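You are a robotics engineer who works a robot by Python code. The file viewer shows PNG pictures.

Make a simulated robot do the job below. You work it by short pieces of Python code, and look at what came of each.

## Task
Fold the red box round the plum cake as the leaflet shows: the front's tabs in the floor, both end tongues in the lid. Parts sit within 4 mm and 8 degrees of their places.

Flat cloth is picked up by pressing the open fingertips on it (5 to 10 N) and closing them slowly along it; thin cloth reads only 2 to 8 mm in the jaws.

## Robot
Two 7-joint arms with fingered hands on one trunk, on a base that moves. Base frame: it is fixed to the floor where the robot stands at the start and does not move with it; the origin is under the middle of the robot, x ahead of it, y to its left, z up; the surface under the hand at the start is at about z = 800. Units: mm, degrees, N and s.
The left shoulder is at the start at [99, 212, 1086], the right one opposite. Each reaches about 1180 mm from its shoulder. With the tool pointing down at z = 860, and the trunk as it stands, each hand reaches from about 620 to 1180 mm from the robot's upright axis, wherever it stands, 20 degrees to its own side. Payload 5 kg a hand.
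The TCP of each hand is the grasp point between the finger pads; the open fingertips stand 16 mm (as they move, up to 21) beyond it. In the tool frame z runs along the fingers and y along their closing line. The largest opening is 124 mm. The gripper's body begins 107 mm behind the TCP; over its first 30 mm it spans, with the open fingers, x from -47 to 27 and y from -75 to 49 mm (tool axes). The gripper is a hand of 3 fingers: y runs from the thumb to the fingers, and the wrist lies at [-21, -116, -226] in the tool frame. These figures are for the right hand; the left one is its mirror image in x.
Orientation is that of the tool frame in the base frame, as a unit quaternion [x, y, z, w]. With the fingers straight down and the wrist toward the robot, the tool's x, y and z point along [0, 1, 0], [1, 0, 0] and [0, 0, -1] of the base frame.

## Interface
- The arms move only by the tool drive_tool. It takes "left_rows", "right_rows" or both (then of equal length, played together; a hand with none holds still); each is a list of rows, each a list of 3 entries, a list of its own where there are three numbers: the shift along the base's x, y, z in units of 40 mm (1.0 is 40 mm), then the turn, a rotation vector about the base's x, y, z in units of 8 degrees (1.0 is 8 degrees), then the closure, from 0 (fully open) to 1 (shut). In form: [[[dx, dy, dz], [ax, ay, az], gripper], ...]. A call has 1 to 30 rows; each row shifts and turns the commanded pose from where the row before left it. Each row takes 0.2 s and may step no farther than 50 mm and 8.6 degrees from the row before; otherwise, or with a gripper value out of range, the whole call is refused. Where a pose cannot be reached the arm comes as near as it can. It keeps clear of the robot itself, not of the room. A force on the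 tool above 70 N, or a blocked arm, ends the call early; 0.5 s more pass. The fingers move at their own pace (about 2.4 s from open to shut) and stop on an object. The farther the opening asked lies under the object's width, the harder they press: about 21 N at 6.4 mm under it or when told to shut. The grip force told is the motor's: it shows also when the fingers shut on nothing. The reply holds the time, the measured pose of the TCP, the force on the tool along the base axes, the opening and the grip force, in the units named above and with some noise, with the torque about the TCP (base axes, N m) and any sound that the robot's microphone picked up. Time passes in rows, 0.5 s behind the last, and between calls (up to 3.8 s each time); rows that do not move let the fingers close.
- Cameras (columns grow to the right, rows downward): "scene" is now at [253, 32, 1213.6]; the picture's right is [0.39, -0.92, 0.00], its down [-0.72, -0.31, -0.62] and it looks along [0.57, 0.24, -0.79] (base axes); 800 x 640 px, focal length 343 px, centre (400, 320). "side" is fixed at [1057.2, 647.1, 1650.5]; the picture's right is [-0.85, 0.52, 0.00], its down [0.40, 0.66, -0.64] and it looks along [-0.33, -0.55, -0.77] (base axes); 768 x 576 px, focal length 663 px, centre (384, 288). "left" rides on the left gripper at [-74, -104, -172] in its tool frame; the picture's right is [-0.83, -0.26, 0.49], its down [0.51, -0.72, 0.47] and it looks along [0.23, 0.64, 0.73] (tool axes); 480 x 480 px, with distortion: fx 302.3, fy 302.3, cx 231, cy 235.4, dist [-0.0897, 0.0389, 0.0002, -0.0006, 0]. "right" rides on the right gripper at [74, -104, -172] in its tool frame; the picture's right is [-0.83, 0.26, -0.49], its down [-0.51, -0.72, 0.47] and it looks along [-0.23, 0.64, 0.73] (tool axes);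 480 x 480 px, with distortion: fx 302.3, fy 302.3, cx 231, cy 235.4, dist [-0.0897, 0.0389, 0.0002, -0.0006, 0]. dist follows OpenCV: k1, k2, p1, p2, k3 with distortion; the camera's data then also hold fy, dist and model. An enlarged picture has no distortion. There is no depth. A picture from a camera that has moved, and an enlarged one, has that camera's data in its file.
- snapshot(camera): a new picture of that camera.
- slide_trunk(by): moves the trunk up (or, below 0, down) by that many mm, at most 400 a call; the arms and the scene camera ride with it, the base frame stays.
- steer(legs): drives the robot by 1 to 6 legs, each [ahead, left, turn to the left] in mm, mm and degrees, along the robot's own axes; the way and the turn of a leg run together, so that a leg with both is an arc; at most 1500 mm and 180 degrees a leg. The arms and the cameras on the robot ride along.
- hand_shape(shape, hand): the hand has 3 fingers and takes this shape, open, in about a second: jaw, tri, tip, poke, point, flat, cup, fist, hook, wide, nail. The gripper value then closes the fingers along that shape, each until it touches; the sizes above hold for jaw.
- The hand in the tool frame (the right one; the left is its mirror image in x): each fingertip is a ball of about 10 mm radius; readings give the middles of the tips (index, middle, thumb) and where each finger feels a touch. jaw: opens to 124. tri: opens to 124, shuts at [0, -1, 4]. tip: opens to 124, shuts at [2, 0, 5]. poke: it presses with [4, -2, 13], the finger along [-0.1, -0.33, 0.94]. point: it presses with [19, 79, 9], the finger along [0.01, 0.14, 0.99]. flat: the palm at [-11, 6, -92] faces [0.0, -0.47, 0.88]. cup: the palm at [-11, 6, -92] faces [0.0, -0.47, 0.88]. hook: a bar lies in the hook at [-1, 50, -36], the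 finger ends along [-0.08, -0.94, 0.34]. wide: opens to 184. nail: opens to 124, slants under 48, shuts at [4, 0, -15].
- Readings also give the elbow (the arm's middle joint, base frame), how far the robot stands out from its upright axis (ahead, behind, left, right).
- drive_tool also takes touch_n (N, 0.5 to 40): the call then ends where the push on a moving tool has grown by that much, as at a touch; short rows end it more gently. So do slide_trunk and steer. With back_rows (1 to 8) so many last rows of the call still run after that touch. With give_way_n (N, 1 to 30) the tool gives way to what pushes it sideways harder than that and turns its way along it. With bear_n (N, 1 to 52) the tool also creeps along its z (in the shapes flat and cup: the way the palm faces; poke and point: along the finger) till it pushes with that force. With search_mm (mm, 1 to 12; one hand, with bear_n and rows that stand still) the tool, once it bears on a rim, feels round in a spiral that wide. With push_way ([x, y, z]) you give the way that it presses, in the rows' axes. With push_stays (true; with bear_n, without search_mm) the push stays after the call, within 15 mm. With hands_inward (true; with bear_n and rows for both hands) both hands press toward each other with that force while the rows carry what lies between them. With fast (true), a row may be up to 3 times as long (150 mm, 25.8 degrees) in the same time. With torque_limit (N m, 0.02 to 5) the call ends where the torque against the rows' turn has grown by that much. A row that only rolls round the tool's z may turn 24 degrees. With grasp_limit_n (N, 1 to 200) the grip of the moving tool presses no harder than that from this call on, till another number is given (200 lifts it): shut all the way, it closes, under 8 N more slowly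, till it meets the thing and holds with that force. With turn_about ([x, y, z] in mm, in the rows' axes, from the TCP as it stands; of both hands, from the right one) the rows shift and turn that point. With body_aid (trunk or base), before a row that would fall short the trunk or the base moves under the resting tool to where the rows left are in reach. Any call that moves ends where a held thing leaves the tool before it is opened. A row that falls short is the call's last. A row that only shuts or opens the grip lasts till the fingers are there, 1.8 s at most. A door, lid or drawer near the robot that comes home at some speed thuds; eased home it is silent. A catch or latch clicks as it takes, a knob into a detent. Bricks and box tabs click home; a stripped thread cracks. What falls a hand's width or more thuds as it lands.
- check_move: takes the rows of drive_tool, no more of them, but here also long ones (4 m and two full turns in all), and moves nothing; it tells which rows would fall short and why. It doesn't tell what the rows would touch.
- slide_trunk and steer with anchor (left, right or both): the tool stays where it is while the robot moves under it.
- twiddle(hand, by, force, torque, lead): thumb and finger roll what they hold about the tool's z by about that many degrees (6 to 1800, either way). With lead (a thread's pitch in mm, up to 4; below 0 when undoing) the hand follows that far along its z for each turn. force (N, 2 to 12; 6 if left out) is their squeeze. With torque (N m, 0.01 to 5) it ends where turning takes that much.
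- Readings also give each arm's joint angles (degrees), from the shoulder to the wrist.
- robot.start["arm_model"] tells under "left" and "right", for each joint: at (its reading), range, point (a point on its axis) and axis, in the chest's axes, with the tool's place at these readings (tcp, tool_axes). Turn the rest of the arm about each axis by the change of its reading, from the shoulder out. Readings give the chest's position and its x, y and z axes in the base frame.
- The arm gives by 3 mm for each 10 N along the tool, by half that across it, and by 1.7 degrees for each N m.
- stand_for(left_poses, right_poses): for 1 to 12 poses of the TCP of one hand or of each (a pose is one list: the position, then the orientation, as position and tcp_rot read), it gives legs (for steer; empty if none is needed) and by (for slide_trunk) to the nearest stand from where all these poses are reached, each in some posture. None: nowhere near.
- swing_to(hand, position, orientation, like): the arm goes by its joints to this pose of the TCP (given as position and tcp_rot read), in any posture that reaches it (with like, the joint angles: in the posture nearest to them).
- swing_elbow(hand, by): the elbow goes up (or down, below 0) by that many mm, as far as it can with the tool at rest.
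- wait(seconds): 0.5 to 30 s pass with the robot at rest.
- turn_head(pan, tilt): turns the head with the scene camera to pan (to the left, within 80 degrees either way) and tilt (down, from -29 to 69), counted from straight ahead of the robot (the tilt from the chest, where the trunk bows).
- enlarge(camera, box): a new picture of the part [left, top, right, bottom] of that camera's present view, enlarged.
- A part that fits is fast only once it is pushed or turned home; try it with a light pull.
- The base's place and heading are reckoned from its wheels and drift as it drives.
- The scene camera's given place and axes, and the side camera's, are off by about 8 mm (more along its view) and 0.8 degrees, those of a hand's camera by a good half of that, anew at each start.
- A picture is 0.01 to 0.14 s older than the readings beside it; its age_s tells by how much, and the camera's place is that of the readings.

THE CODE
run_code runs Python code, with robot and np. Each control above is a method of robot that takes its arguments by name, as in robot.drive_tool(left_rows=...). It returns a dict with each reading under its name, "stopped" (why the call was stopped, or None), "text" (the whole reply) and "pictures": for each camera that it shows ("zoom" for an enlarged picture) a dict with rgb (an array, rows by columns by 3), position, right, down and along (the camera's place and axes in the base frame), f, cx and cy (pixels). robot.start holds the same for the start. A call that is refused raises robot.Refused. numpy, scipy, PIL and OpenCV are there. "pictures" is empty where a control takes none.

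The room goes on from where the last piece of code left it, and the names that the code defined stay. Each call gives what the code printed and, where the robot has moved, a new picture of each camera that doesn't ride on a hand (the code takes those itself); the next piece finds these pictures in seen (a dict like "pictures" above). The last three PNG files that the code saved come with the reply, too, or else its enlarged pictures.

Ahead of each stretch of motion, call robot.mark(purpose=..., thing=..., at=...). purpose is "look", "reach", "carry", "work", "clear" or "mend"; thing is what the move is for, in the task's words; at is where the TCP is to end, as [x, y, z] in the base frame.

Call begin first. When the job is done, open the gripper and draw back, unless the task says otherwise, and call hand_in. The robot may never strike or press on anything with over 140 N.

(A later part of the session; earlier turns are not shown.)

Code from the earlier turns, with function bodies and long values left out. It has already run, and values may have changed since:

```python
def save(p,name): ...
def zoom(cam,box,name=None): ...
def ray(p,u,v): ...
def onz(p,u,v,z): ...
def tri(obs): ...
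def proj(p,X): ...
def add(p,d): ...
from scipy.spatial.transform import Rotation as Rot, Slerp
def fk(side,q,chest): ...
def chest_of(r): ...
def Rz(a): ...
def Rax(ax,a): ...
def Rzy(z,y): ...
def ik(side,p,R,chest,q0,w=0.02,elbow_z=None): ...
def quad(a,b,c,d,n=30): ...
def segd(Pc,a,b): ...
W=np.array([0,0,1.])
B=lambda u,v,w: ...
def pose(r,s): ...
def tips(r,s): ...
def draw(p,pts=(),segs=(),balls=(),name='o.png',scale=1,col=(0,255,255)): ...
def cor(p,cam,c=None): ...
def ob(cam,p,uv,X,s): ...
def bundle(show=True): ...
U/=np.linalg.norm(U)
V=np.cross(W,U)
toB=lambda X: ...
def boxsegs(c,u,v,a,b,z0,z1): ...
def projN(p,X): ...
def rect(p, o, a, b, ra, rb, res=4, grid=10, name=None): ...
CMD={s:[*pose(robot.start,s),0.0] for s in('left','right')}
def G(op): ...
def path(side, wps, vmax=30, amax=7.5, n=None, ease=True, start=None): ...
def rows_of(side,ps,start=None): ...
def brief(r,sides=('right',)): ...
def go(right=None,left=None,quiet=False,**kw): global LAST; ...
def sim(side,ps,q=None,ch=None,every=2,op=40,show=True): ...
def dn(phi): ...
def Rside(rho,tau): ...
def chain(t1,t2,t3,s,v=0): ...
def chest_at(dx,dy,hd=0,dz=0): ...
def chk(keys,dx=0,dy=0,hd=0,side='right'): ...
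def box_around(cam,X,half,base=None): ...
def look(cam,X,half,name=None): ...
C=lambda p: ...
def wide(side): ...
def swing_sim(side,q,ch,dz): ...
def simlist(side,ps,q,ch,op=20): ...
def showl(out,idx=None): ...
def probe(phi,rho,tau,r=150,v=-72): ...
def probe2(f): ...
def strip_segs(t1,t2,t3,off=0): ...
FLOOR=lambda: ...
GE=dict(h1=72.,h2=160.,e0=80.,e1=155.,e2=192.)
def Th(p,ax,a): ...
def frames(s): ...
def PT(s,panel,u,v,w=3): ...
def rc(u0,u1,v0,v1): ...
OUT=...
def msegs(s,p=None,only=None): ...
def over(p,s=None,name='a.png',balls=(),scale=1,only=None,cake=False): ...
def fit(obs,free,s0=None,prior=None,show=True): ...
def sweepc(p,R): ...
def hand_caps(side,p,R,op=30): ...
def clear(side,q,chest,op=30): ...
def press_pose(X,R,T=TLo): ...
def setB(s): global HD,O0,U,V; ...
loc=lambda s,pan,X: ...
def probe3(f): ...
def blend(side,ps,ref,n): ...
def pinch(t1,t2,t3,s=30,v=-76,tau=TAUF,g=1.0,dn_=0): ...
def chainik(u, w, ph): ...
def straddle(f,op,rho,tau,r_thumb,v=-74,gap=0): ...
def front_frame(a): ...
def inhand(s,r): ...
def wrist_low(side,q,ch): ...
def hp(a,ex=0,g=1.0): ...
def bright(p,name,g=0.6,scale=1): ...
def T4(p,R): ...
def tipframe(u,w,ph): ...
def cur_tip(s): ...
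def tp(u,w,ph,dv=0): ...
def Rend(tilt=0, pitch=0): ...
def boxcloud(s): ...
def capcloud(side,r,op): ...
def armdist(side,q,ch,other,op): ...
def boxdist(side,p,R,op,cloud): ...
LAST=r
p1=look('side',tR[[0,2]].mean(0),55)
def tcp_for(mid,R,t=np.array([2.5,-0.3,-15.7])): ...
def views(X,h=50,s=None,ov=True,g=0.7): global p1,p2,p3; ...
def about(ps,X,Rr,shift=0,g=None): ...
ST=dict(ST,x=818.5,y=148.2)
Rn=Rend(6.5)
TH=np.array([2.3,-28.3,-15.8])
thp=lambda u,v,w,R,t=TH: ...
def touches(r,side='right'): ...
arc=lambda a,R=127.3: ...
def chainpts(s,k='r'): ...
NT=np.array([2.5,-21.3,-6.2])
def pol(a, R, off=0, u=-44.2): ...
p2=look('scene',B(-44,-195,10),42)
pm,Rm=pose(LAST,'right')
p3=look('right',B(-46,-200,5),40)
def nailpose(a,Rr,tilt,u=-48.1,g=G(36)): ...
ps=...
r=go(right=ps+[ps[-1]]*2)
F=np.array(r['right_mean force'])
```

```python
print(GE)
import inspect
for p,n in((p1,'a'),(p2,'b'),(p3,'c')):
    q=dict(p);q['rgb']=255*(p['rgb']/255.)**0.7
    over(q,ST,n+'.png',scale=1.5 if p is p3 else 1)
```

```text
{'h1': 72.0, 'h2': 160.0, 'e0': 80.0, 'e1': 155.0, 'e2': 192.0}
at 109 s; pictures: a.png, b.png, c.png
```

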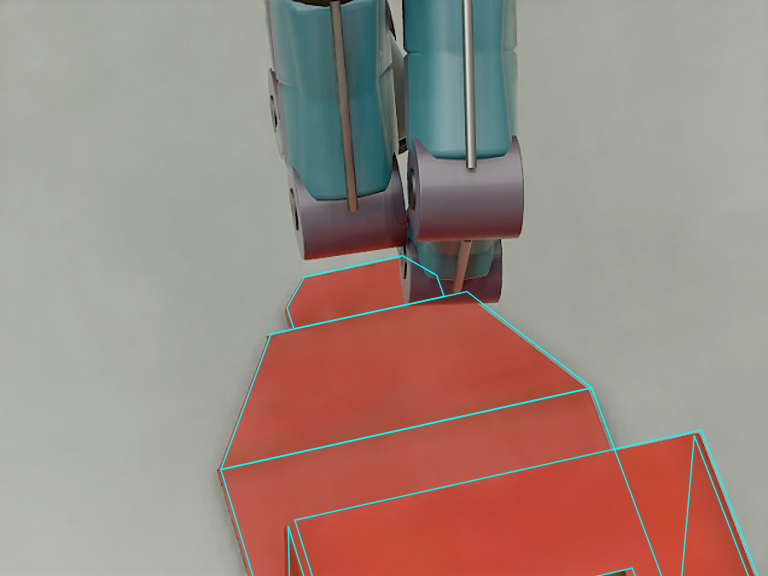

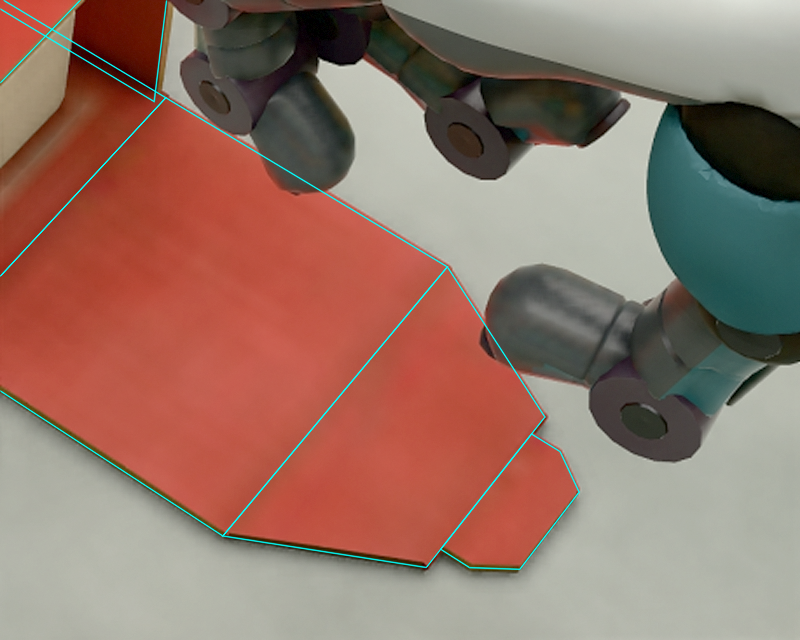

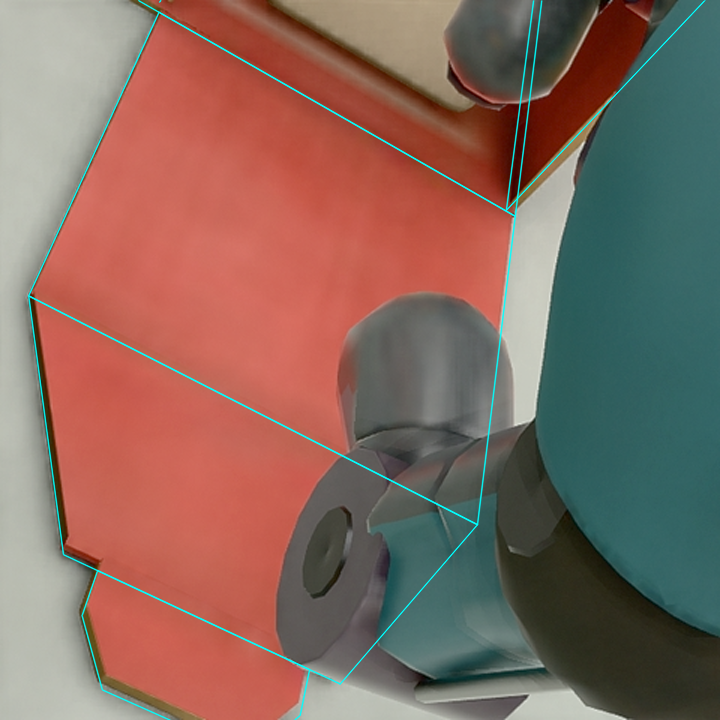

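```python
print(OUT['tonguer'],OUT['flapr'],OUT['lid'])
print(LAST['right_fingertips'],LAST['right_opening'])
Rs0=Rzy(-W,U)
NM=np.array([3.3,0,-5.2])   # middle of the nail edges, tool frame
def sp(u,v,w,R=Rs0,g=G(43)): return (B(u,v,w)-R@NM,R,g)
Rh=Slerp([0,1],Rot.from_matrix([CMD['right'][1],Rs0]))
ps=path('right',[sp(-45,-188,55,Rh(0.55).as_matrix(),G(40)),sp(-44.2,-199.5,22),sp(-44.2,-199.5,10)],amax=8)
print(len(ps))
q=np.array(LAST['right_joint angles']);ch=chest_of(LAST)
out=simlist('right',ps,q,ch,43);showl(out)
def sarc(a,Rr,tilt=0,g=1.):
    R=Rax(U,-tilt)@Rs0;return (pol(a,Rr)-R@NM,R,g)
ps2=[sarc(a,119.5-0.04*a,a*0.3) for a in range(0,75,10)]
showl(simlist('right',ps2,out[-1][0],ch,43))
```

```text
[[(-62.4, -192), (-26, -192), (-26, -199), (-32.2, -207.3), (-56.2, -207.3), (-62.4, -199)]] [[(-88.2, -155), (0, -155), (-20.5, -192), (-68, -192)]] [[(72, -78), (160, -78), (160, 78), (72, 78)], [(95.8, 38), (135.8, 38), (135.8, 46.3), (95.8, 46.3)], [(95.8, -46.3), (135.8, -46.3), (135.8, -38), (95.8, -38)]]
[[4.1, 26.9, -13.3], [-13.4, -4.3, -57.3], [2.7, -28.3, -17.2]] 35.3
15
    0 e0.0 [ 72  39 -75 107  68 -39 -10] [ 482 -552 1075] (85, 'thumb1')
    1 e0.0 [ 70  39 -73 109  61 -40  -2] [ 475 -553 1067] (85, 'thumb1')
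    2 e0.0 [ 68  38 -71 110  53 -43   7] [ 466 -552 1055] (85, 'thumb1')
    3 e0.0 [ 65  38 -68 112  45 -47  16] [ 456 -548 1040] (85, 'thumb1')
    4 e0.0 [ 63  37 -66 114  38 -52  25] [ 447 -542 1025] (84, 'thumb1')
    5 e0.0 [ 60  36 -64 115  31 -58  33] [ 439 -533 1010] (83, 'thumb1')
    6 e0.0 [ 58  34 -63 116  25 -64  41] [ 434 -521  995] (81, 'thumb1')
    7 e0.0 [ 57  32 -62 117  20 -70  48] [ 430 -507  982] (80, 'thumb1')
    8 e0.0 [ 56  30 -61 117  15 -77  54] [ 428 -491  970] (67, 'elbow')
    9 e0.0 [ 55  28 -61 117  11 -83  59] [ 427 -475  959] (57, 'elbow')
    10 e0.0 [ 54  25 -60 116   8 -89  63] [ 426 -458  950] (48, 'elbow')
    11 e0.0 [ 53  23 -60 115   6 -94  67] [ 425 -442  942] (40, 'elbow')
    12 e0.0 [ 53  22 -60 113   4 -97  71] [ 424 -428  935] (34, 'elbow')
    13 e0.0 [  52   20  -60  112    2 -100   73] [ 423 -415  930] (29, 'elbow')
    14 e0.0 [ 51  20 -60 111   2 -99  74] [ 419 -415  927] (27, 'elbow')
    0 e0.0 [ 51  20 -60 110   1 -98  74] [ 416 -415  925] (27, 'elbow')
    1 e0.0 [  53   19  -61  110    2 -103   72] [ 432 -404  932] (29, 'elbow')
    2 e0.0 [  56   17  -61  110    2 -108   71] [ 449 -389  940] (35, 'elbow')
    3 e0.0 [  58   15  -62  109    2 -112   69] [ 466 -370  949] (44, 'elbow')
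    4 e0.0 [  70   16  -74  107   15 -114   79] [ 530 -378 1017] (42, 'cam')
    5 e0.0 [  80   15  -83  105   26 -114   87] [ 576 -366 1082] (32, 'cam')
    6 e0.0 [  87   12  -89  101   33 -114   91] [ 601 -342 1125] (20, 'wrist')
    7 e0.0 [  91    8  -92   98   38 -114   92] [ 616 -312 1155] (7, 'wrist')
at 109 s; pictures: none, as the robot has not moved
```

```python
print([j['range'] for j in robot.start['arm_model']['right']['joints']] if 'joints' in robot.start['arm_model']['right'] else robot.start['arm_model']['right'])
Rs1=Rzy(-W,-U)
Rh=Slerp([0,1],Rot.from_matrix([CMD['right'][1],Rs1]))
ps=path('right',[sp(-45,-188,55,Rh(0.55).as_matrix(),G(40)),sp(-44.2,-199.5,22,Rs1),sp(-44.2,-199.5,10,Rs1)],amax=8)
out=simlist('right',ps,q,ch,43);showl(out)
def sarc(a,Rr,tilt=0,g=1.,R0=Rs1):
    R=Rax(U,-tilt)@R0;return (pol(a,Rr)-R@NM,R,g)
ps2=[sarc(a,119.5-0.04*a,a*0.3) for a in range(0,75,10)]
showl(simlist('right',ps2,out[-1][0],ch,43))
print(robot.check_move(right_rows=rows_of('right',ps+ps2[1:]))['text'])
```

```text
{'at': [108.17, 52.12, -38.77, 125.85, -113.95, 109.19, -124.99], 'range': [[-66.0, 170.0], [-23.0, 147.0], [-147.0, 147.0], [2.0, 144.0], [-720, 720], [-115.0, 115.0], [-720, 720]], 'point': [[20.0, -128.0, 0.0], [20.0, -211.7, 0.0], [103.7, -325.0, 27.5], [307.2, -575.5, 123.7], [306.6, -481.1, 234.8], [259.2, -248.6, 418.9], [311.8, -248.7, 403.0]], 'axis': [[0.0, -1.0, 0.0], [0.3118, 0.0, -0.9501], [0.5834, -0.7893, 0.1914], [-0.78, -0.4787, 0.4032], [-0.158, 0.7739, 0.6132], [-0.2369, 0.5732, -0.7844], [0.9573, -0.0001, -0.2892]], 'slides': [False, False, False, False, False, False, False], 'tcp': [485.8, -227.3, 305.3], 'tool_axes': [[0.0001, 1.0, -0.0003], [0.807, 0.0001, 0.5905], [0.5905, -0.0003, -0.807]]}
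    0 e0.0 [ 74  38 -76 104  79 -40 -24] [ 491 -548 1083] (85, 'thumb1')
    1 e0.0 [ 74  37 -75 103  84 -42 -32] [ 495 -544 1085] (85, 'thumb1')
    2 e0.0 [ 75  36 -75 101  90 -46 -40] [ 500 -537 1085] (85, 'thumb1')
    3 e0.0 [ 75  35 -74  98  94 -50 -49] [ 507 -529 1086] (85, 'thumb1')
    4 e0.0 [ 76  34 -74  96  98 -55 -57] [ 515 -518 1087] (84, 'thumb1')
    5 e0.0 [ 77  32 -74  93 101 -61 -64] [ 525 -505 1089] (83, 'thumb1')
    6 e0.0 [ 78  30 -75  90 103 -66 -71] [ 535 -491 1092] (82, 'thumb1')
    7 e0.0 [ 79  28 -76  87 105 -72 -78] [ 546 -476 1096] (80, 'thumb1')
    8 e0.0 [ 81  26 -77  85 105 -77 -84] [ 556 -460 1100] (78, 'thumb1')
    9 e0.0 [ 82  24 -78  82 105 -82 -90] [ 564 -445 1105] (75, 'thumb1')
    10 e0.0 [ 83  22 -80  81 105 -86 -95] [ 572 -431 1108] (71, 'thumb1')
    11 e0.0 [ 84  21 -81  79 104 -89 -99] [ 578 -418 1111] (66, 'thumb1')
    12 e0.0 [  84   19  -83   78  103  -91 -104] [ 582 -406 1113] (60, 'thumb1')
    13 e0.0 [  85   18  -84   76  103  -93 -107] [ 586 -395 1114] (53, 'thumb1')
    14 e0.0 [  84   18  -84   75  102  -93 -108] [ 584 -392 1109] (41, 'thumb1')
    0 e0.0 [  84   17  -85   75  102  -93 -109] [ 583 -390 1105] (32, 'thumb1')
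    1 e0.0 [  85   16  -85   74  102  -95 -106] [ 591 -381 1117] (53, 'thumb1')
    2 e0.0 [  87   15  -85   74  103  -98 -103] [ 598 -368 1128] (72, 'thumb1')
    3 e0.0 [  88   13  -86   72  104 -100 -101] [ 606 -351 1139] (90, 'thumb1')
    4 e0.0 [  90   10  -86   70  105 -103  -99] [ 612 -329 1149] (106, 'thumb1')
    5 e0.0 [  91    7  -87   66  106 -105  -97] [ 618 -303 1158] (120, 'thumb1')
    6 e0.0 [  92    3  -87   62  106 -108  -96] [ 621 -273 1167] (130, 'thumb1')
    7 e0.0 [  93   -1  -88   56  107 -110  -96] [ 621 -239 1174] (127, 'palm')
every row is in reach
right fingertips at the last pose, as now bent (base frame): [[718.0, 56.0, 921.0], [756.0, 78.0, 955.0], [772.0, 43.0, 924.0]]
at 109 s; pictures: scene, side
```

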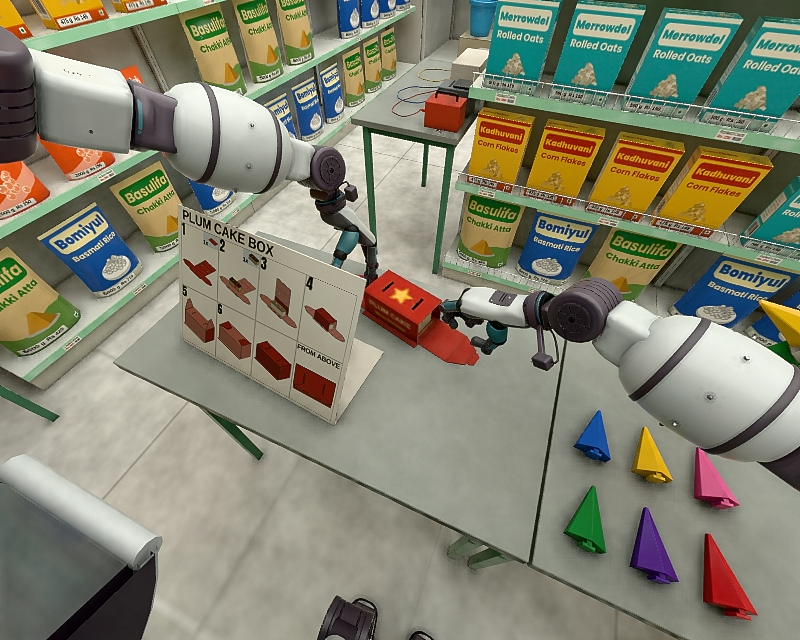

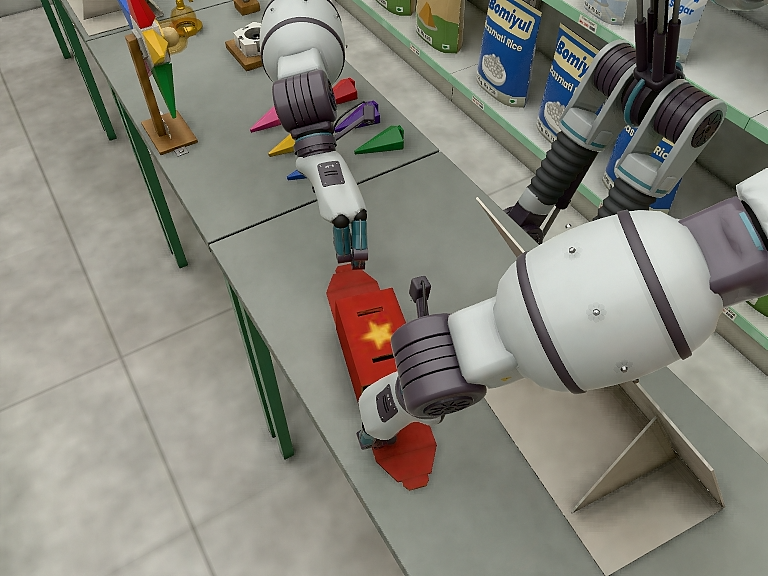

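```python
ps=path('right',[sp(-45,-190,52,Rh(0.55).as_matrix(),G(40)),sp(-44.2,-199.5,22,Rs1),sp(-44.2,-199.5,8,Rs1)],amax=8)
robot.mark(purpose='mend',thing="red box's right end tongue",at=ps[-1][0].tolist())
r=go(right=ps)
print([toB(t) for t in tips(r,'right')],r['right_fingertips'])
views(B(-44,-198,8),45,ov=True)
```

```text
t 112.2 stopped: None
right [723.5 -27.2 804.7] err [-0.6  2.2  1.9] 0.4 F [-0.1, -0.1, 0.2] T [0.0, 0.01, 0.02] op 42.9 gf 0.0 q [84.9, 17.4, -86.0, 75.4, 102.8, -92.1, -108.0] elb [587.6, -389.8, 1114.0]
  > left_still pressing with: 17
  > left_touch: [-, [22.8, 74.5, 16.2], -]
  > right joints allow a turn about the tool's z of: [200.0, -80.0]
[array([ -77.3, -198.6,   18.5]), array([ -41.2, -180.6,   61.9]), array([ -12.9, -195.9,   21.5])] [[4.4, 31.9, -13.9], [-13.4, -4.3, -57.3], [1.7, -32.5, -16.7]]
at 112 s; pictures: scene, side, a.png, b.png, c.png
```

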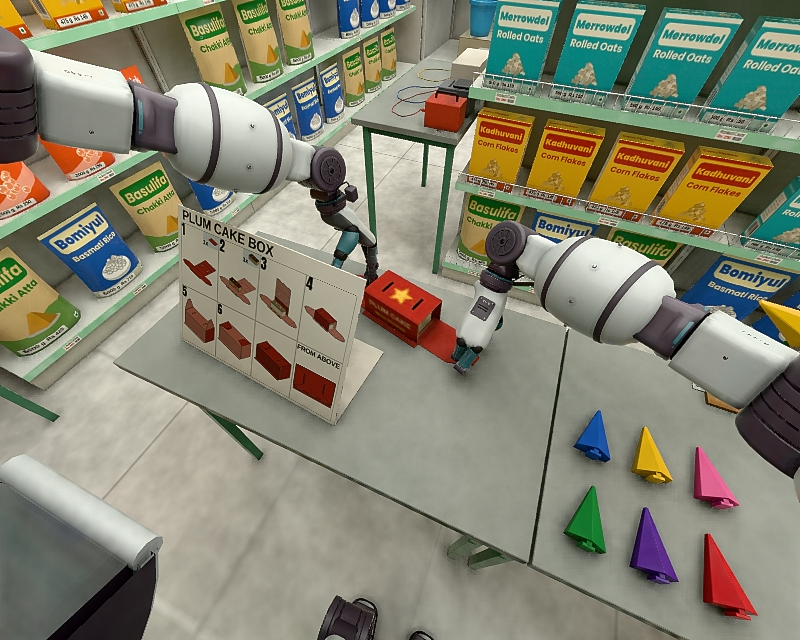

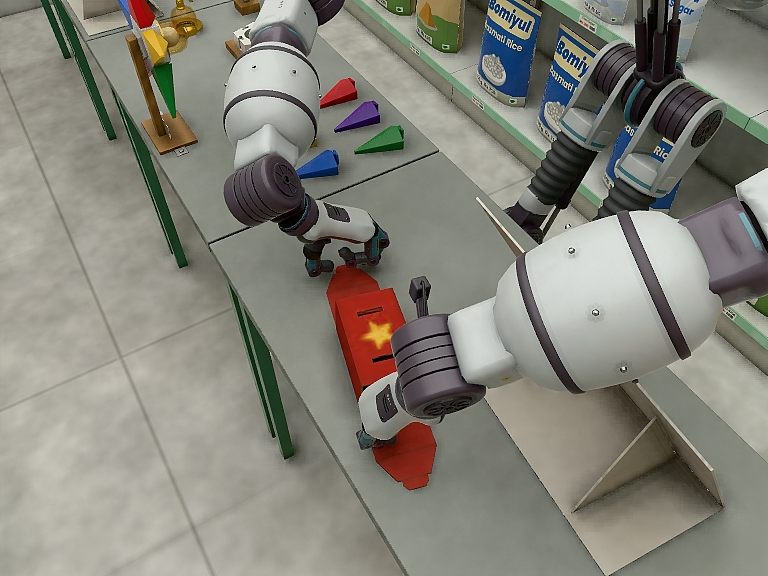

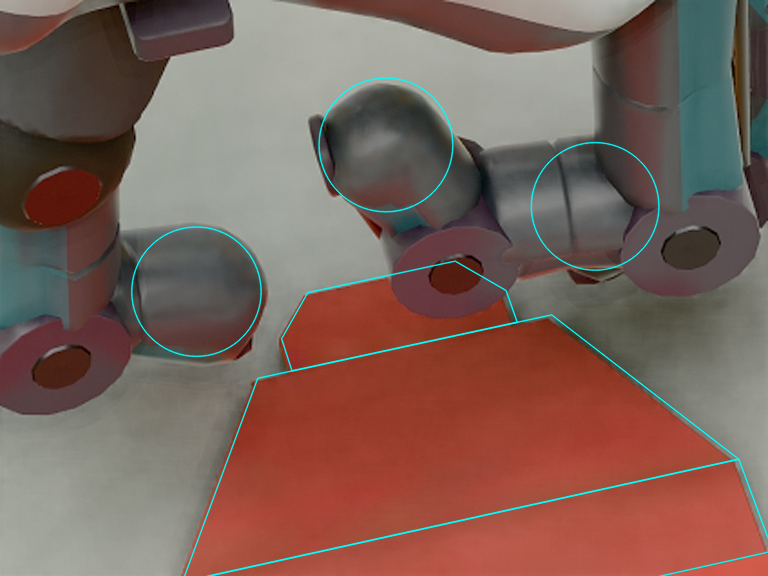

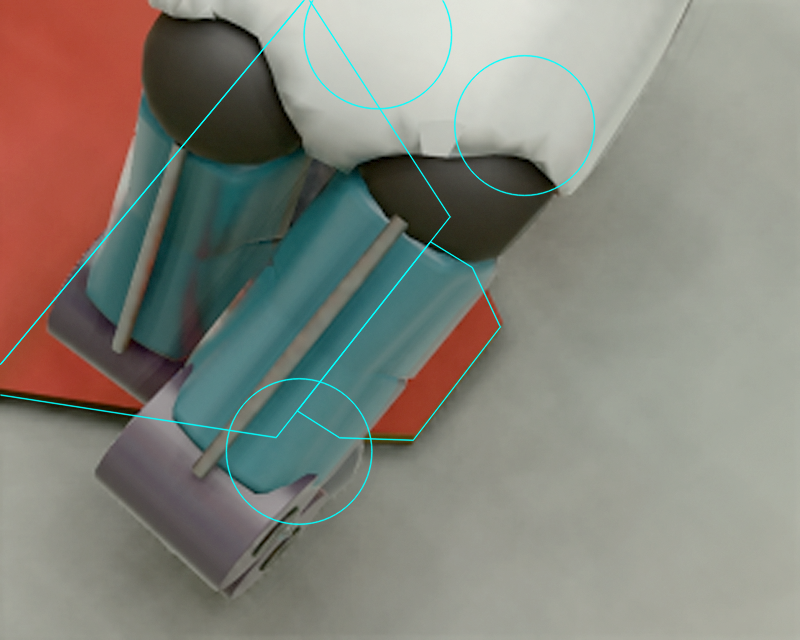

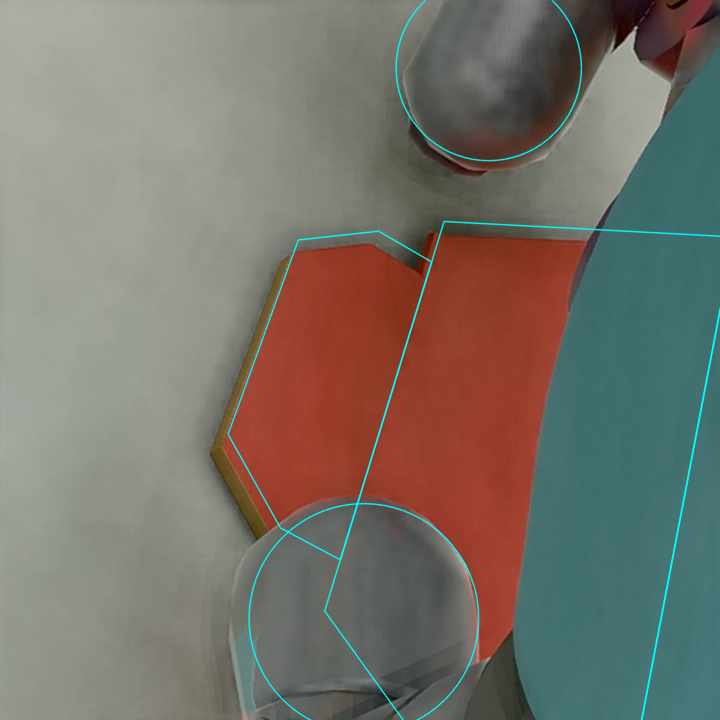

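```python
P=[pose(robot.snapshot(camera='right'),'right') for i in range(5)] if 'right_position' in robot.snapshot(camera='right') else [pose(LAST,'right')]
pm=np.mean([p for p,_ in P],0);print(len(P),pm-CMD['right'][0],np.degrees(Rot.from_matrix(P[0][1]@Rs1.T).as_rotvec()))
CMD['right'][0]=CMD['right'][0]+np.array([-0.4,1.9,1.4])
Rs2=Rax(V,3)@Rz(-2)@Rs1
BM=np.array([3.2,-0.3,-15.3])
tgt=lambda w:(B(-44.2,-199.8,w)-Rs2@BM,Rs2,G(43))
robot.mark(purpose='reach',thing="red box's right end tongue",at=tgt(10.5)[0].tolist())
r=go(right=[tgt(17),tgt(14.5),tgt(13)],quiet=True)
print([toB(t) for t in tips(r,'right')])
r=go(right=[tgt(13)]*6,bear_n=3)
print([toB(t) for t in tips(r,'right')],touches(r))
views(B(-44,-198,8),45,ov=False)
```

```text
1 [-0.6  2.2  1.9] [-0.3 -0.1  0. ]
[array([ -78.5, -199.4,   12.8]), array([ -40. , -183. ,   54.7]), array([ -14. , -198.9,   12.9])]
t 114.7 stopped: None
right [722.8 -28.9 796.1] err [-0.2  0.6 -1.6] 0.7 F [0.7, 0.7, 2.9] T [-0.04, -0.11, 0.0] op 42.9 gf 0.1 q [83.6, 17.3, -85.0, 73.2, 104.3, -92.2, -108.6] elb [587.5, -387.1, 1106.1]
  > left_mean force: [0.97, 3.43, 16.36]
  > left_still pressing with: 17
  > left_touch: [-, [21.3, 74.6, 15.1], -]
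  > right_mean force: [-0.04, -0.4, 2.12]
  > right_touch: [-, -, [3.6, -32.9, -6.0]]
  > right joints allow a turn about the tool's z of: [250.0, -80.0]
[array([ -77. , -199.4,   11.3]), array([ -38.5, -182.9,   53.2]), array([ -12.9, -199.8,   11.9])] [array([ -12.6, -200.8,    0.8])]
at 115 s; pictures: scene, side, a.png, b.png, c.png
```

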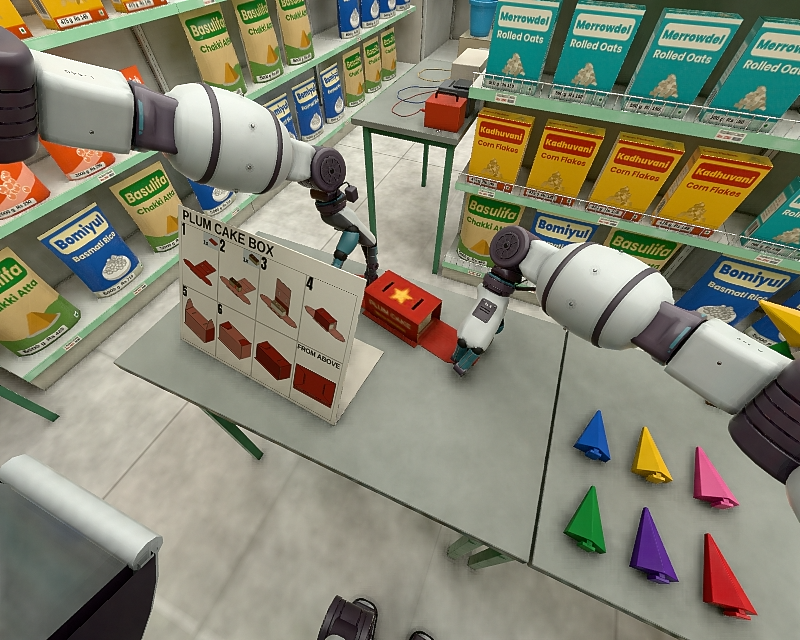

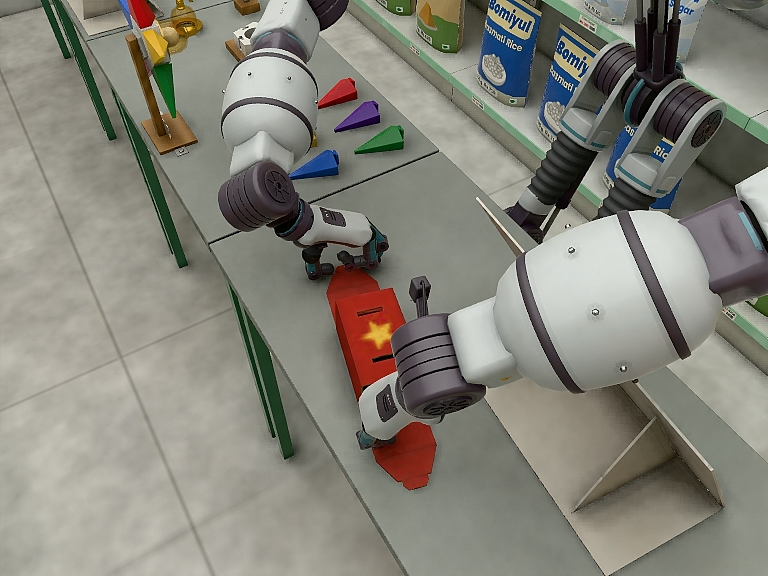

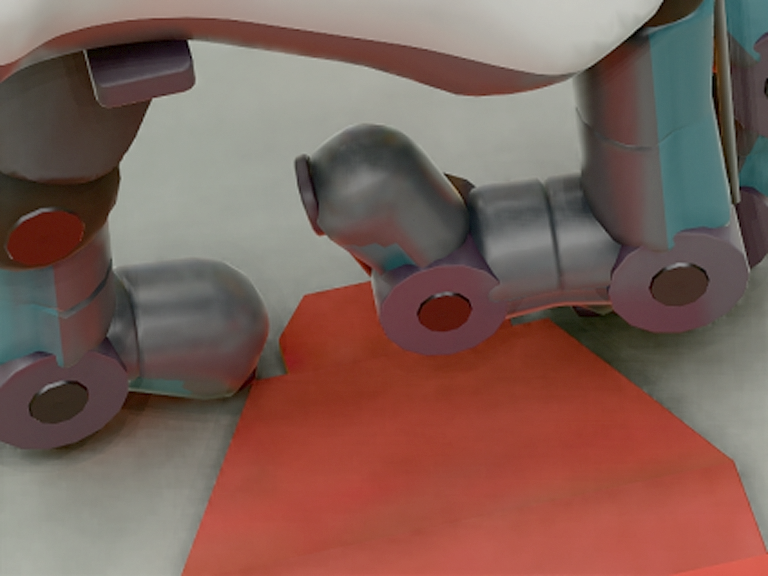

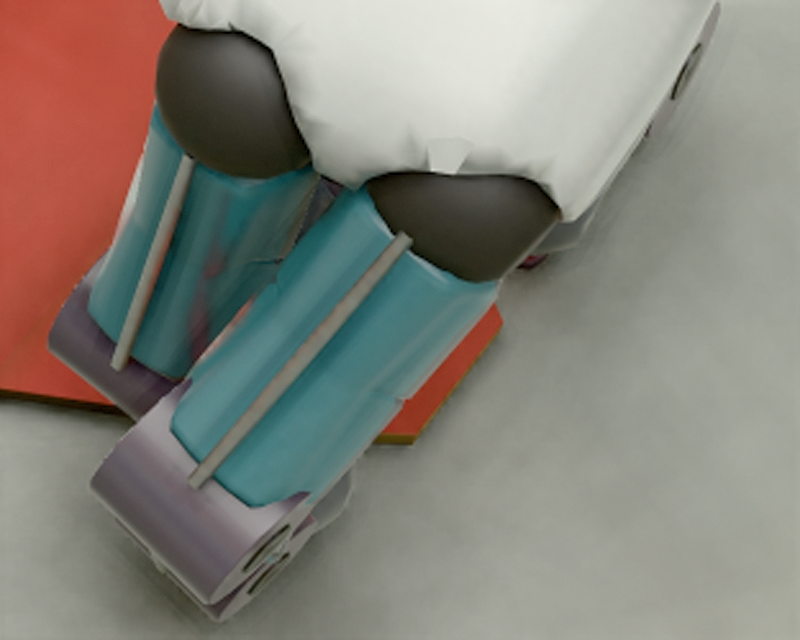

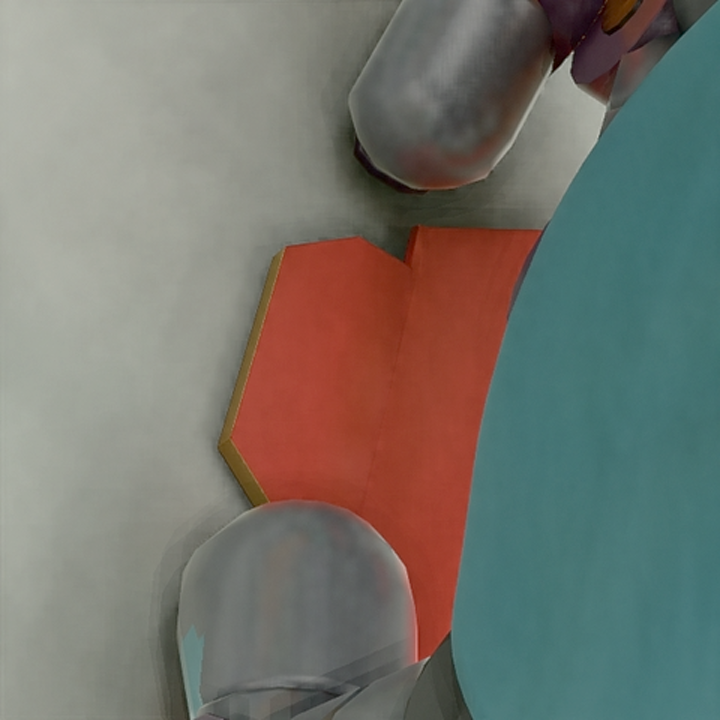

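```python
c=tuple(CMD['right']);X=tips(LAST,'right')[2]
p=about(c,X,Rax(V,-1.5),shift=0.6*U)
r=go(right=[p]*4,bear_n=3.5,quiet=True)
print([toB(t) for t in tips(r,'right')],touches(r),r['right_mean force']);print([l for l in r['text'].split('\n') if l.startswith('right_touch')])
```

```text
[array([ -77.5, -199.1,   12.6]), array([ -39.4, -183.2,   53.4]), array([ -13.4, -199.9,   12.2])] [array([ -72.3, -203.4,    0.9]), array([ -15.7, -198.8,    1.7])] [-1.06, 0.8, 4.17]
['right_touch: [[7.9, 27.1, -4.2], -, [1.5, -29.3, -6.0]]']
at 116 s; pictures: scene, side
```

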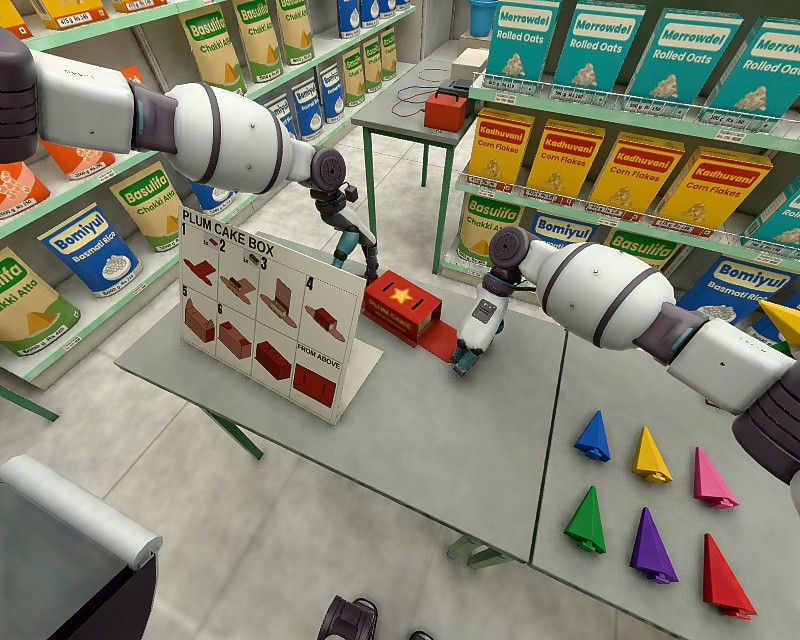

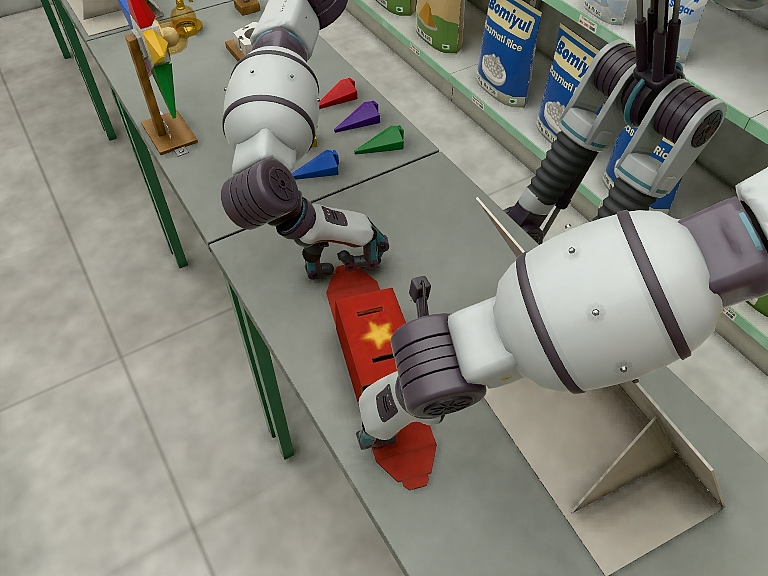

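```python
c=tuple(CMD['right'])
robot.mark(purpose='reach',thing="red box's right end tongue",at=c[0].tolist())
r=go(right=[(c[0],c[1],1.0)]*3,bear_n=3.5,grasp_limit_n=12)
print([toB(t) for t in tips(r,'right')],touches(r),r['right_fingertips'])
views(B(-44,-198,8),45,ov=False)
```

```text
t 116.9 stopped: None
right [722.9 -28.8 795.3] err [-0.3  0.5 -0.9] 0.0 F [2.1, -0.4, 3.1] T [0.0, -0.01, 0.02] op 29.8 gf 12.0 q [83.7, 17.6, -85.2, 74.2, 103.2, -91.5, -108.0] elb [583.2, -390.1, 1108.4]
  > left_mean force: [1.37, 3.43, 16.1]
  > left_still pressing with: 17
  > left_touch: [-, [21.8, 75.0, 15.8], -]
  > right_mean force: [-0.56, 0.16, 2.76]
  > right_touch: [[2.5, 15.9, -5.6], -, [-1.5, -21.5, -5.1]]
  > right joints allow a turn about the tool's z of: [200.0, -80.0]
[array([ -67.4, -200.5,   10.7]), array([ -39.8, -182.7,   52.5]), array([ -17.2, -200.6,   11. ])] [array([ -61.3, -198. ,    1.2]), array([ -23.8, -195.1,    0. ])] [[5.2, 22.0, -15.0], [-13.4, -4.3, -57.3], [3.8, -28.1, -16.2]]
at 117 s; pictures: scene, side, a.png, b.png, c.png
```

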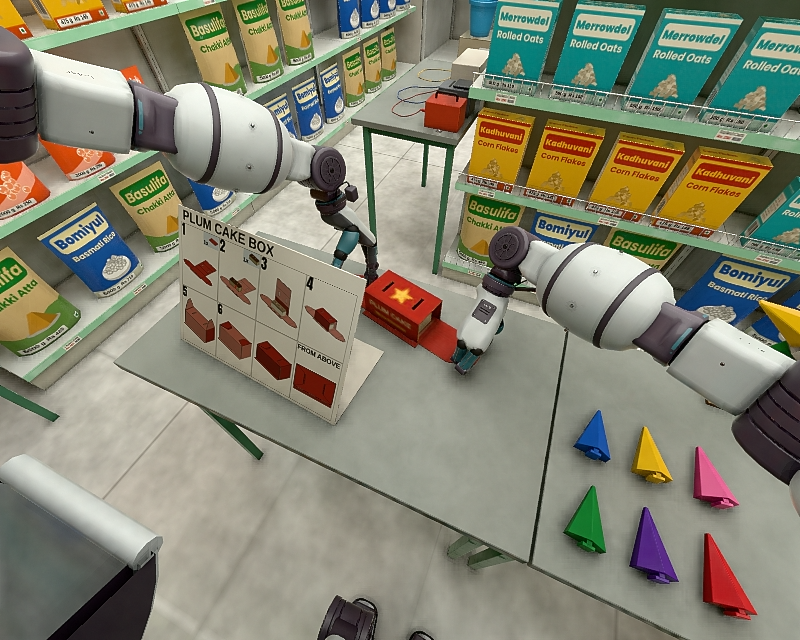

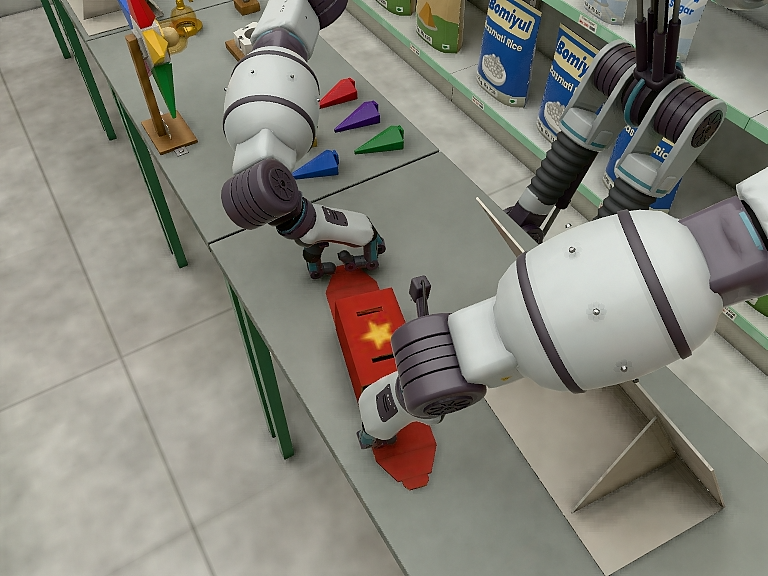

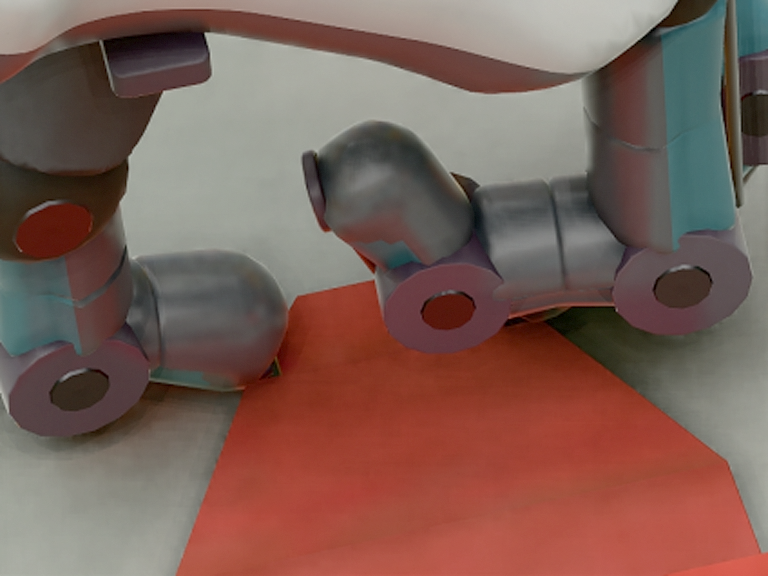

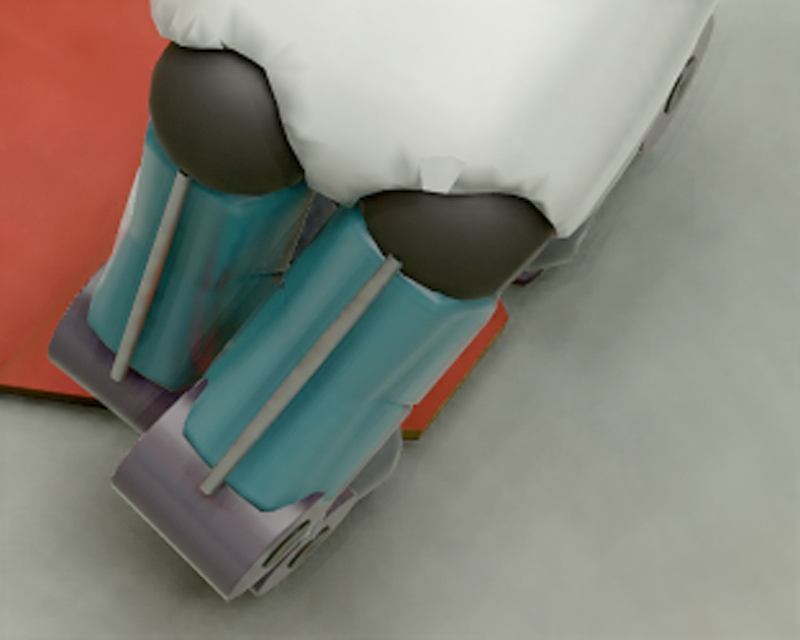

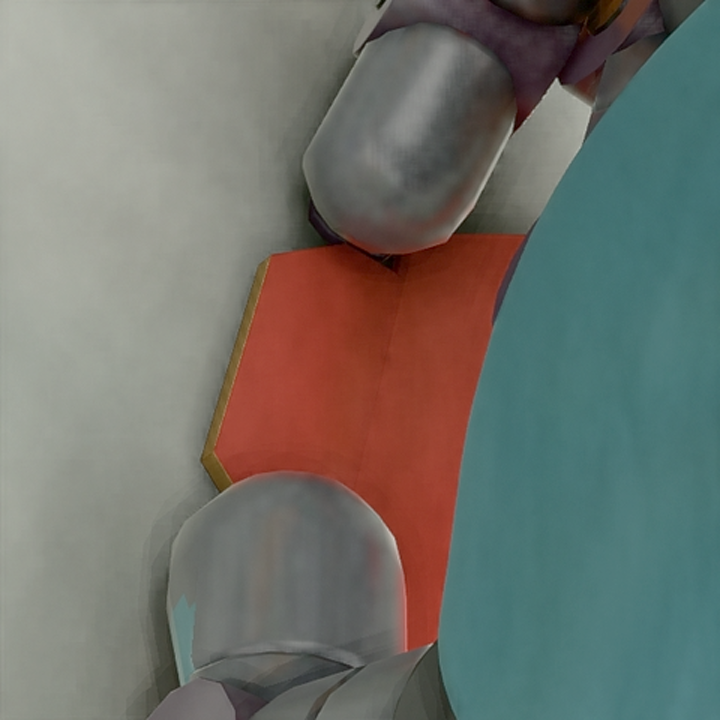

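```python
c0=tuple(CMD['right']);X0=B(-43,-197,1.3)
def sarc(a,Rr,tilt=0,g=1.): return about(c0,X0,Rax(U,-tilt),pol(a,Rr,0,-43)-X0+0.6*W,g)
ps=[sarc(a,Rr,a*0.12) for a,Rr in [(0.7,117),(2.5,117),(5.5,116.8),(9.5,116.6),(14,116.3),(19,116),(24,115.8),(29,115.6),(33,115.4),(35,115.3)]]
robot.mark(purpose='work',thing="red box's right end",at=ps[-1][0].tolist())
r=go(right=ps)
print([toB(t) for t in tips(r,'right')],touches(r))
F=np.array(r['right_contact_force']);print('F box',F@U,F@V,F@W)
views(B(-44,-160,50),65,ov=False)
```

```text
t 119.3 stopped: None
right [728.5 -10.5 860.3] err [-0.2 -3.  -1.7] 0.3 F [-0.8, -4.8, 1.7] T [-0.02, -0.02, 0.05] op 27.6 gf 12.2 q [87.8, 14.7, -84.3, 73.9, 105.8, -97.0, -101.8] elb [605.4, -365.5, 1136.5]
  > left_still pressing with: 17
  > left_touch: [-, [21.2, 74.3, 15.7], -]
  > right_touch: [[-1.4, 16.3, -7.3], -, [-0.1, -18.4, -7.4]]
  > right joints allow a turn about the tool's z of: [250.0, -80.0]
[array([ -68.5, -179.2,   74.5]), array([ -39.8, -158. ,  130.6]), array([ -18.7, -179.8,   76.3])] [array([ -61. , -174.4,   67.8]), array([ -26.3, -176.8,   67.3])]
F box 0.4958594888248054 -4.840880433076447 1.7
at 119 s; pictures: scene, side, a.png, b.png, c.png
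```

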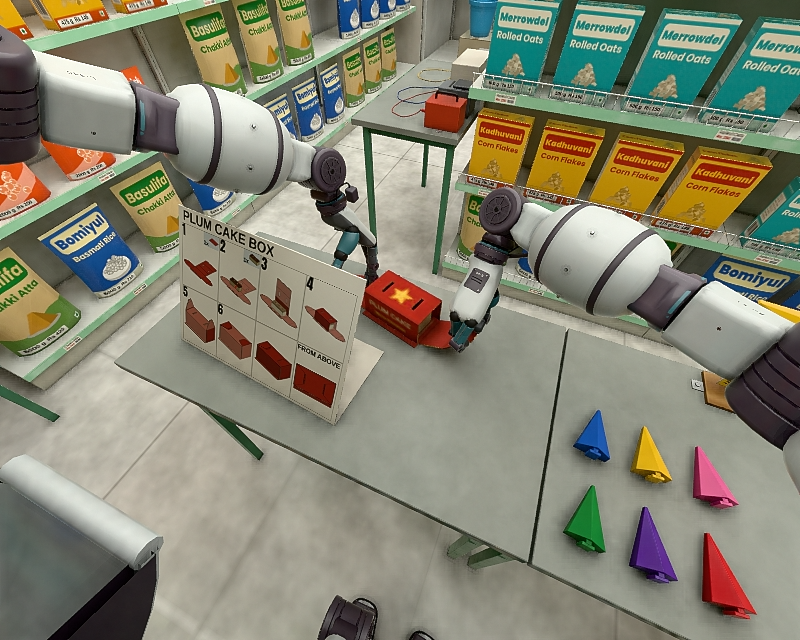

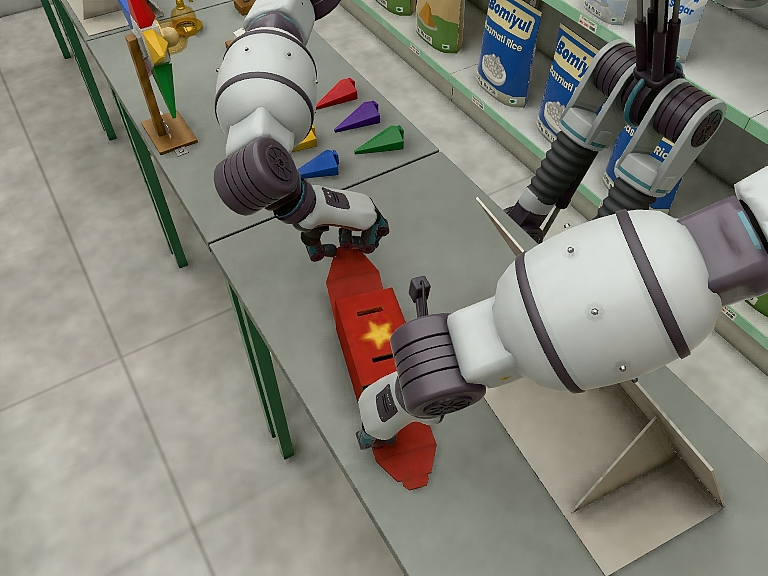

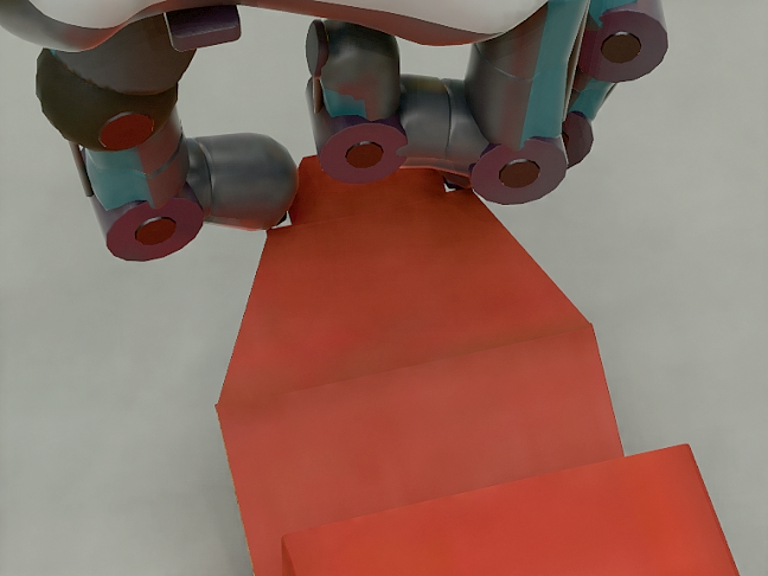

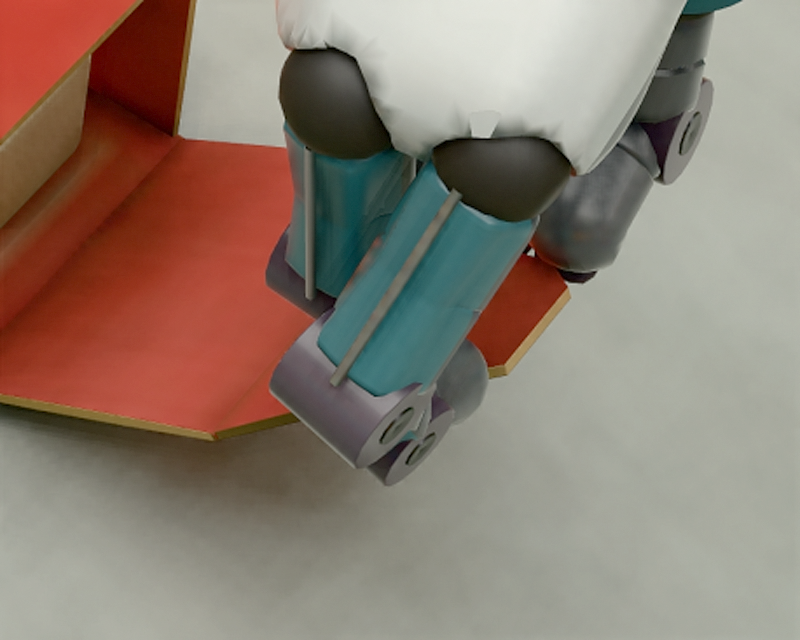

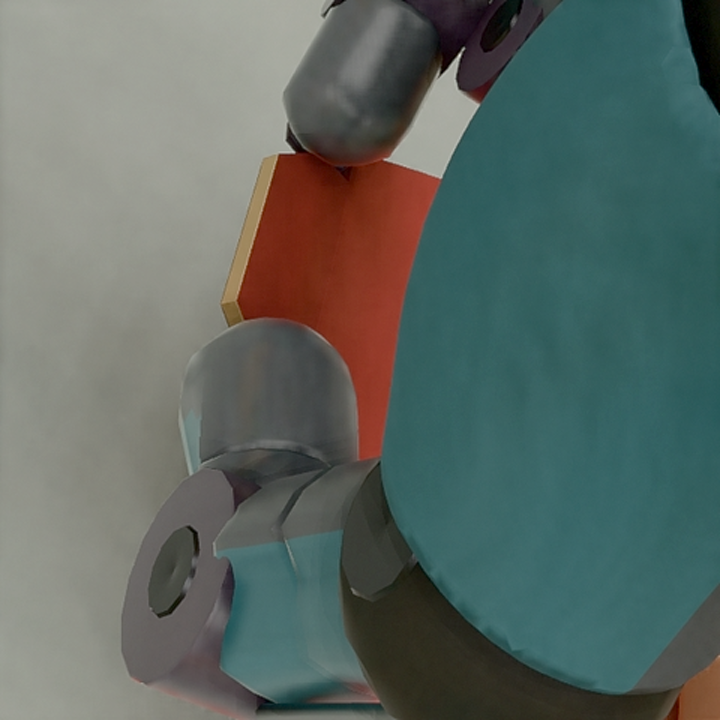

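```python
obs=[(p1,(217,405),'endr',(0,-155,3)),(p1,(592,324),'endr',(-88.2,-155,3)),(p1,(268,231),'flapr',(-20.5,-192,3)),(p1,(302,158),'tonguer',(-32.2,-207.3,3)),
(p2,(213,434),'endr',(-88.2,-155,3)),(p2,(567,286),'tonguer',(-32.2,-207.3,3)),(p2,(503,367),'tonguer',(-56.2,-207.3,3)),(p2,(180,138),'endr',(0,-80,3)),
(p3,(277/1.5,155/1.5),'tonguer',(-56.2,-207.3,3)),(p3,(237/1.5,302/1.5),'tonguer',(-32.2,-207.3,3))]
s=fit(obs,'r1 r2 r3 x y yaw',dict(ST,r1=30,r2=10,r3=5),prior={'x':(818.5,2),'y':(148.2,2),'yaw':(-15.3,1)})
T=np.linalg.inv(frames(s)['tonguer'])
for t in list(tips(LAST,'right'))+[B(*x) for x in touches(LAST)]: print((T@np.r_[t,1])[:3])
for p,n in((p1,'a'),(p2,'b'),(p3,'c')):
    q_=dict(p);q_['rgb']=255*(p['rgb']/255.)**0.7
    over(q_,s,n+'.png',scale=1.5 if p is p3 else 1)
```

```text
{'r1': 33.5, 'r2': -6.7, 'r3': 17.5, 'x': 818.6, 'y': 147.8, 'yaw': -15.0} res [-1, 2, 1, -1, -2, 2, 0, 0, -1, 0, 2, 3, 3, 1, 1, 0, 4, -1, 4, 1, 0, 0, 0]
[ -69.5 -204.5   10.1]
[ -40.8 -228.6   65. ]
[ -19.7 -206.3   10.9]
[ -62.  -196.4    8.7]
[ -27.3 -197.9    6.5]
at 119 s; pictures: a.png, b.png, c.png
```

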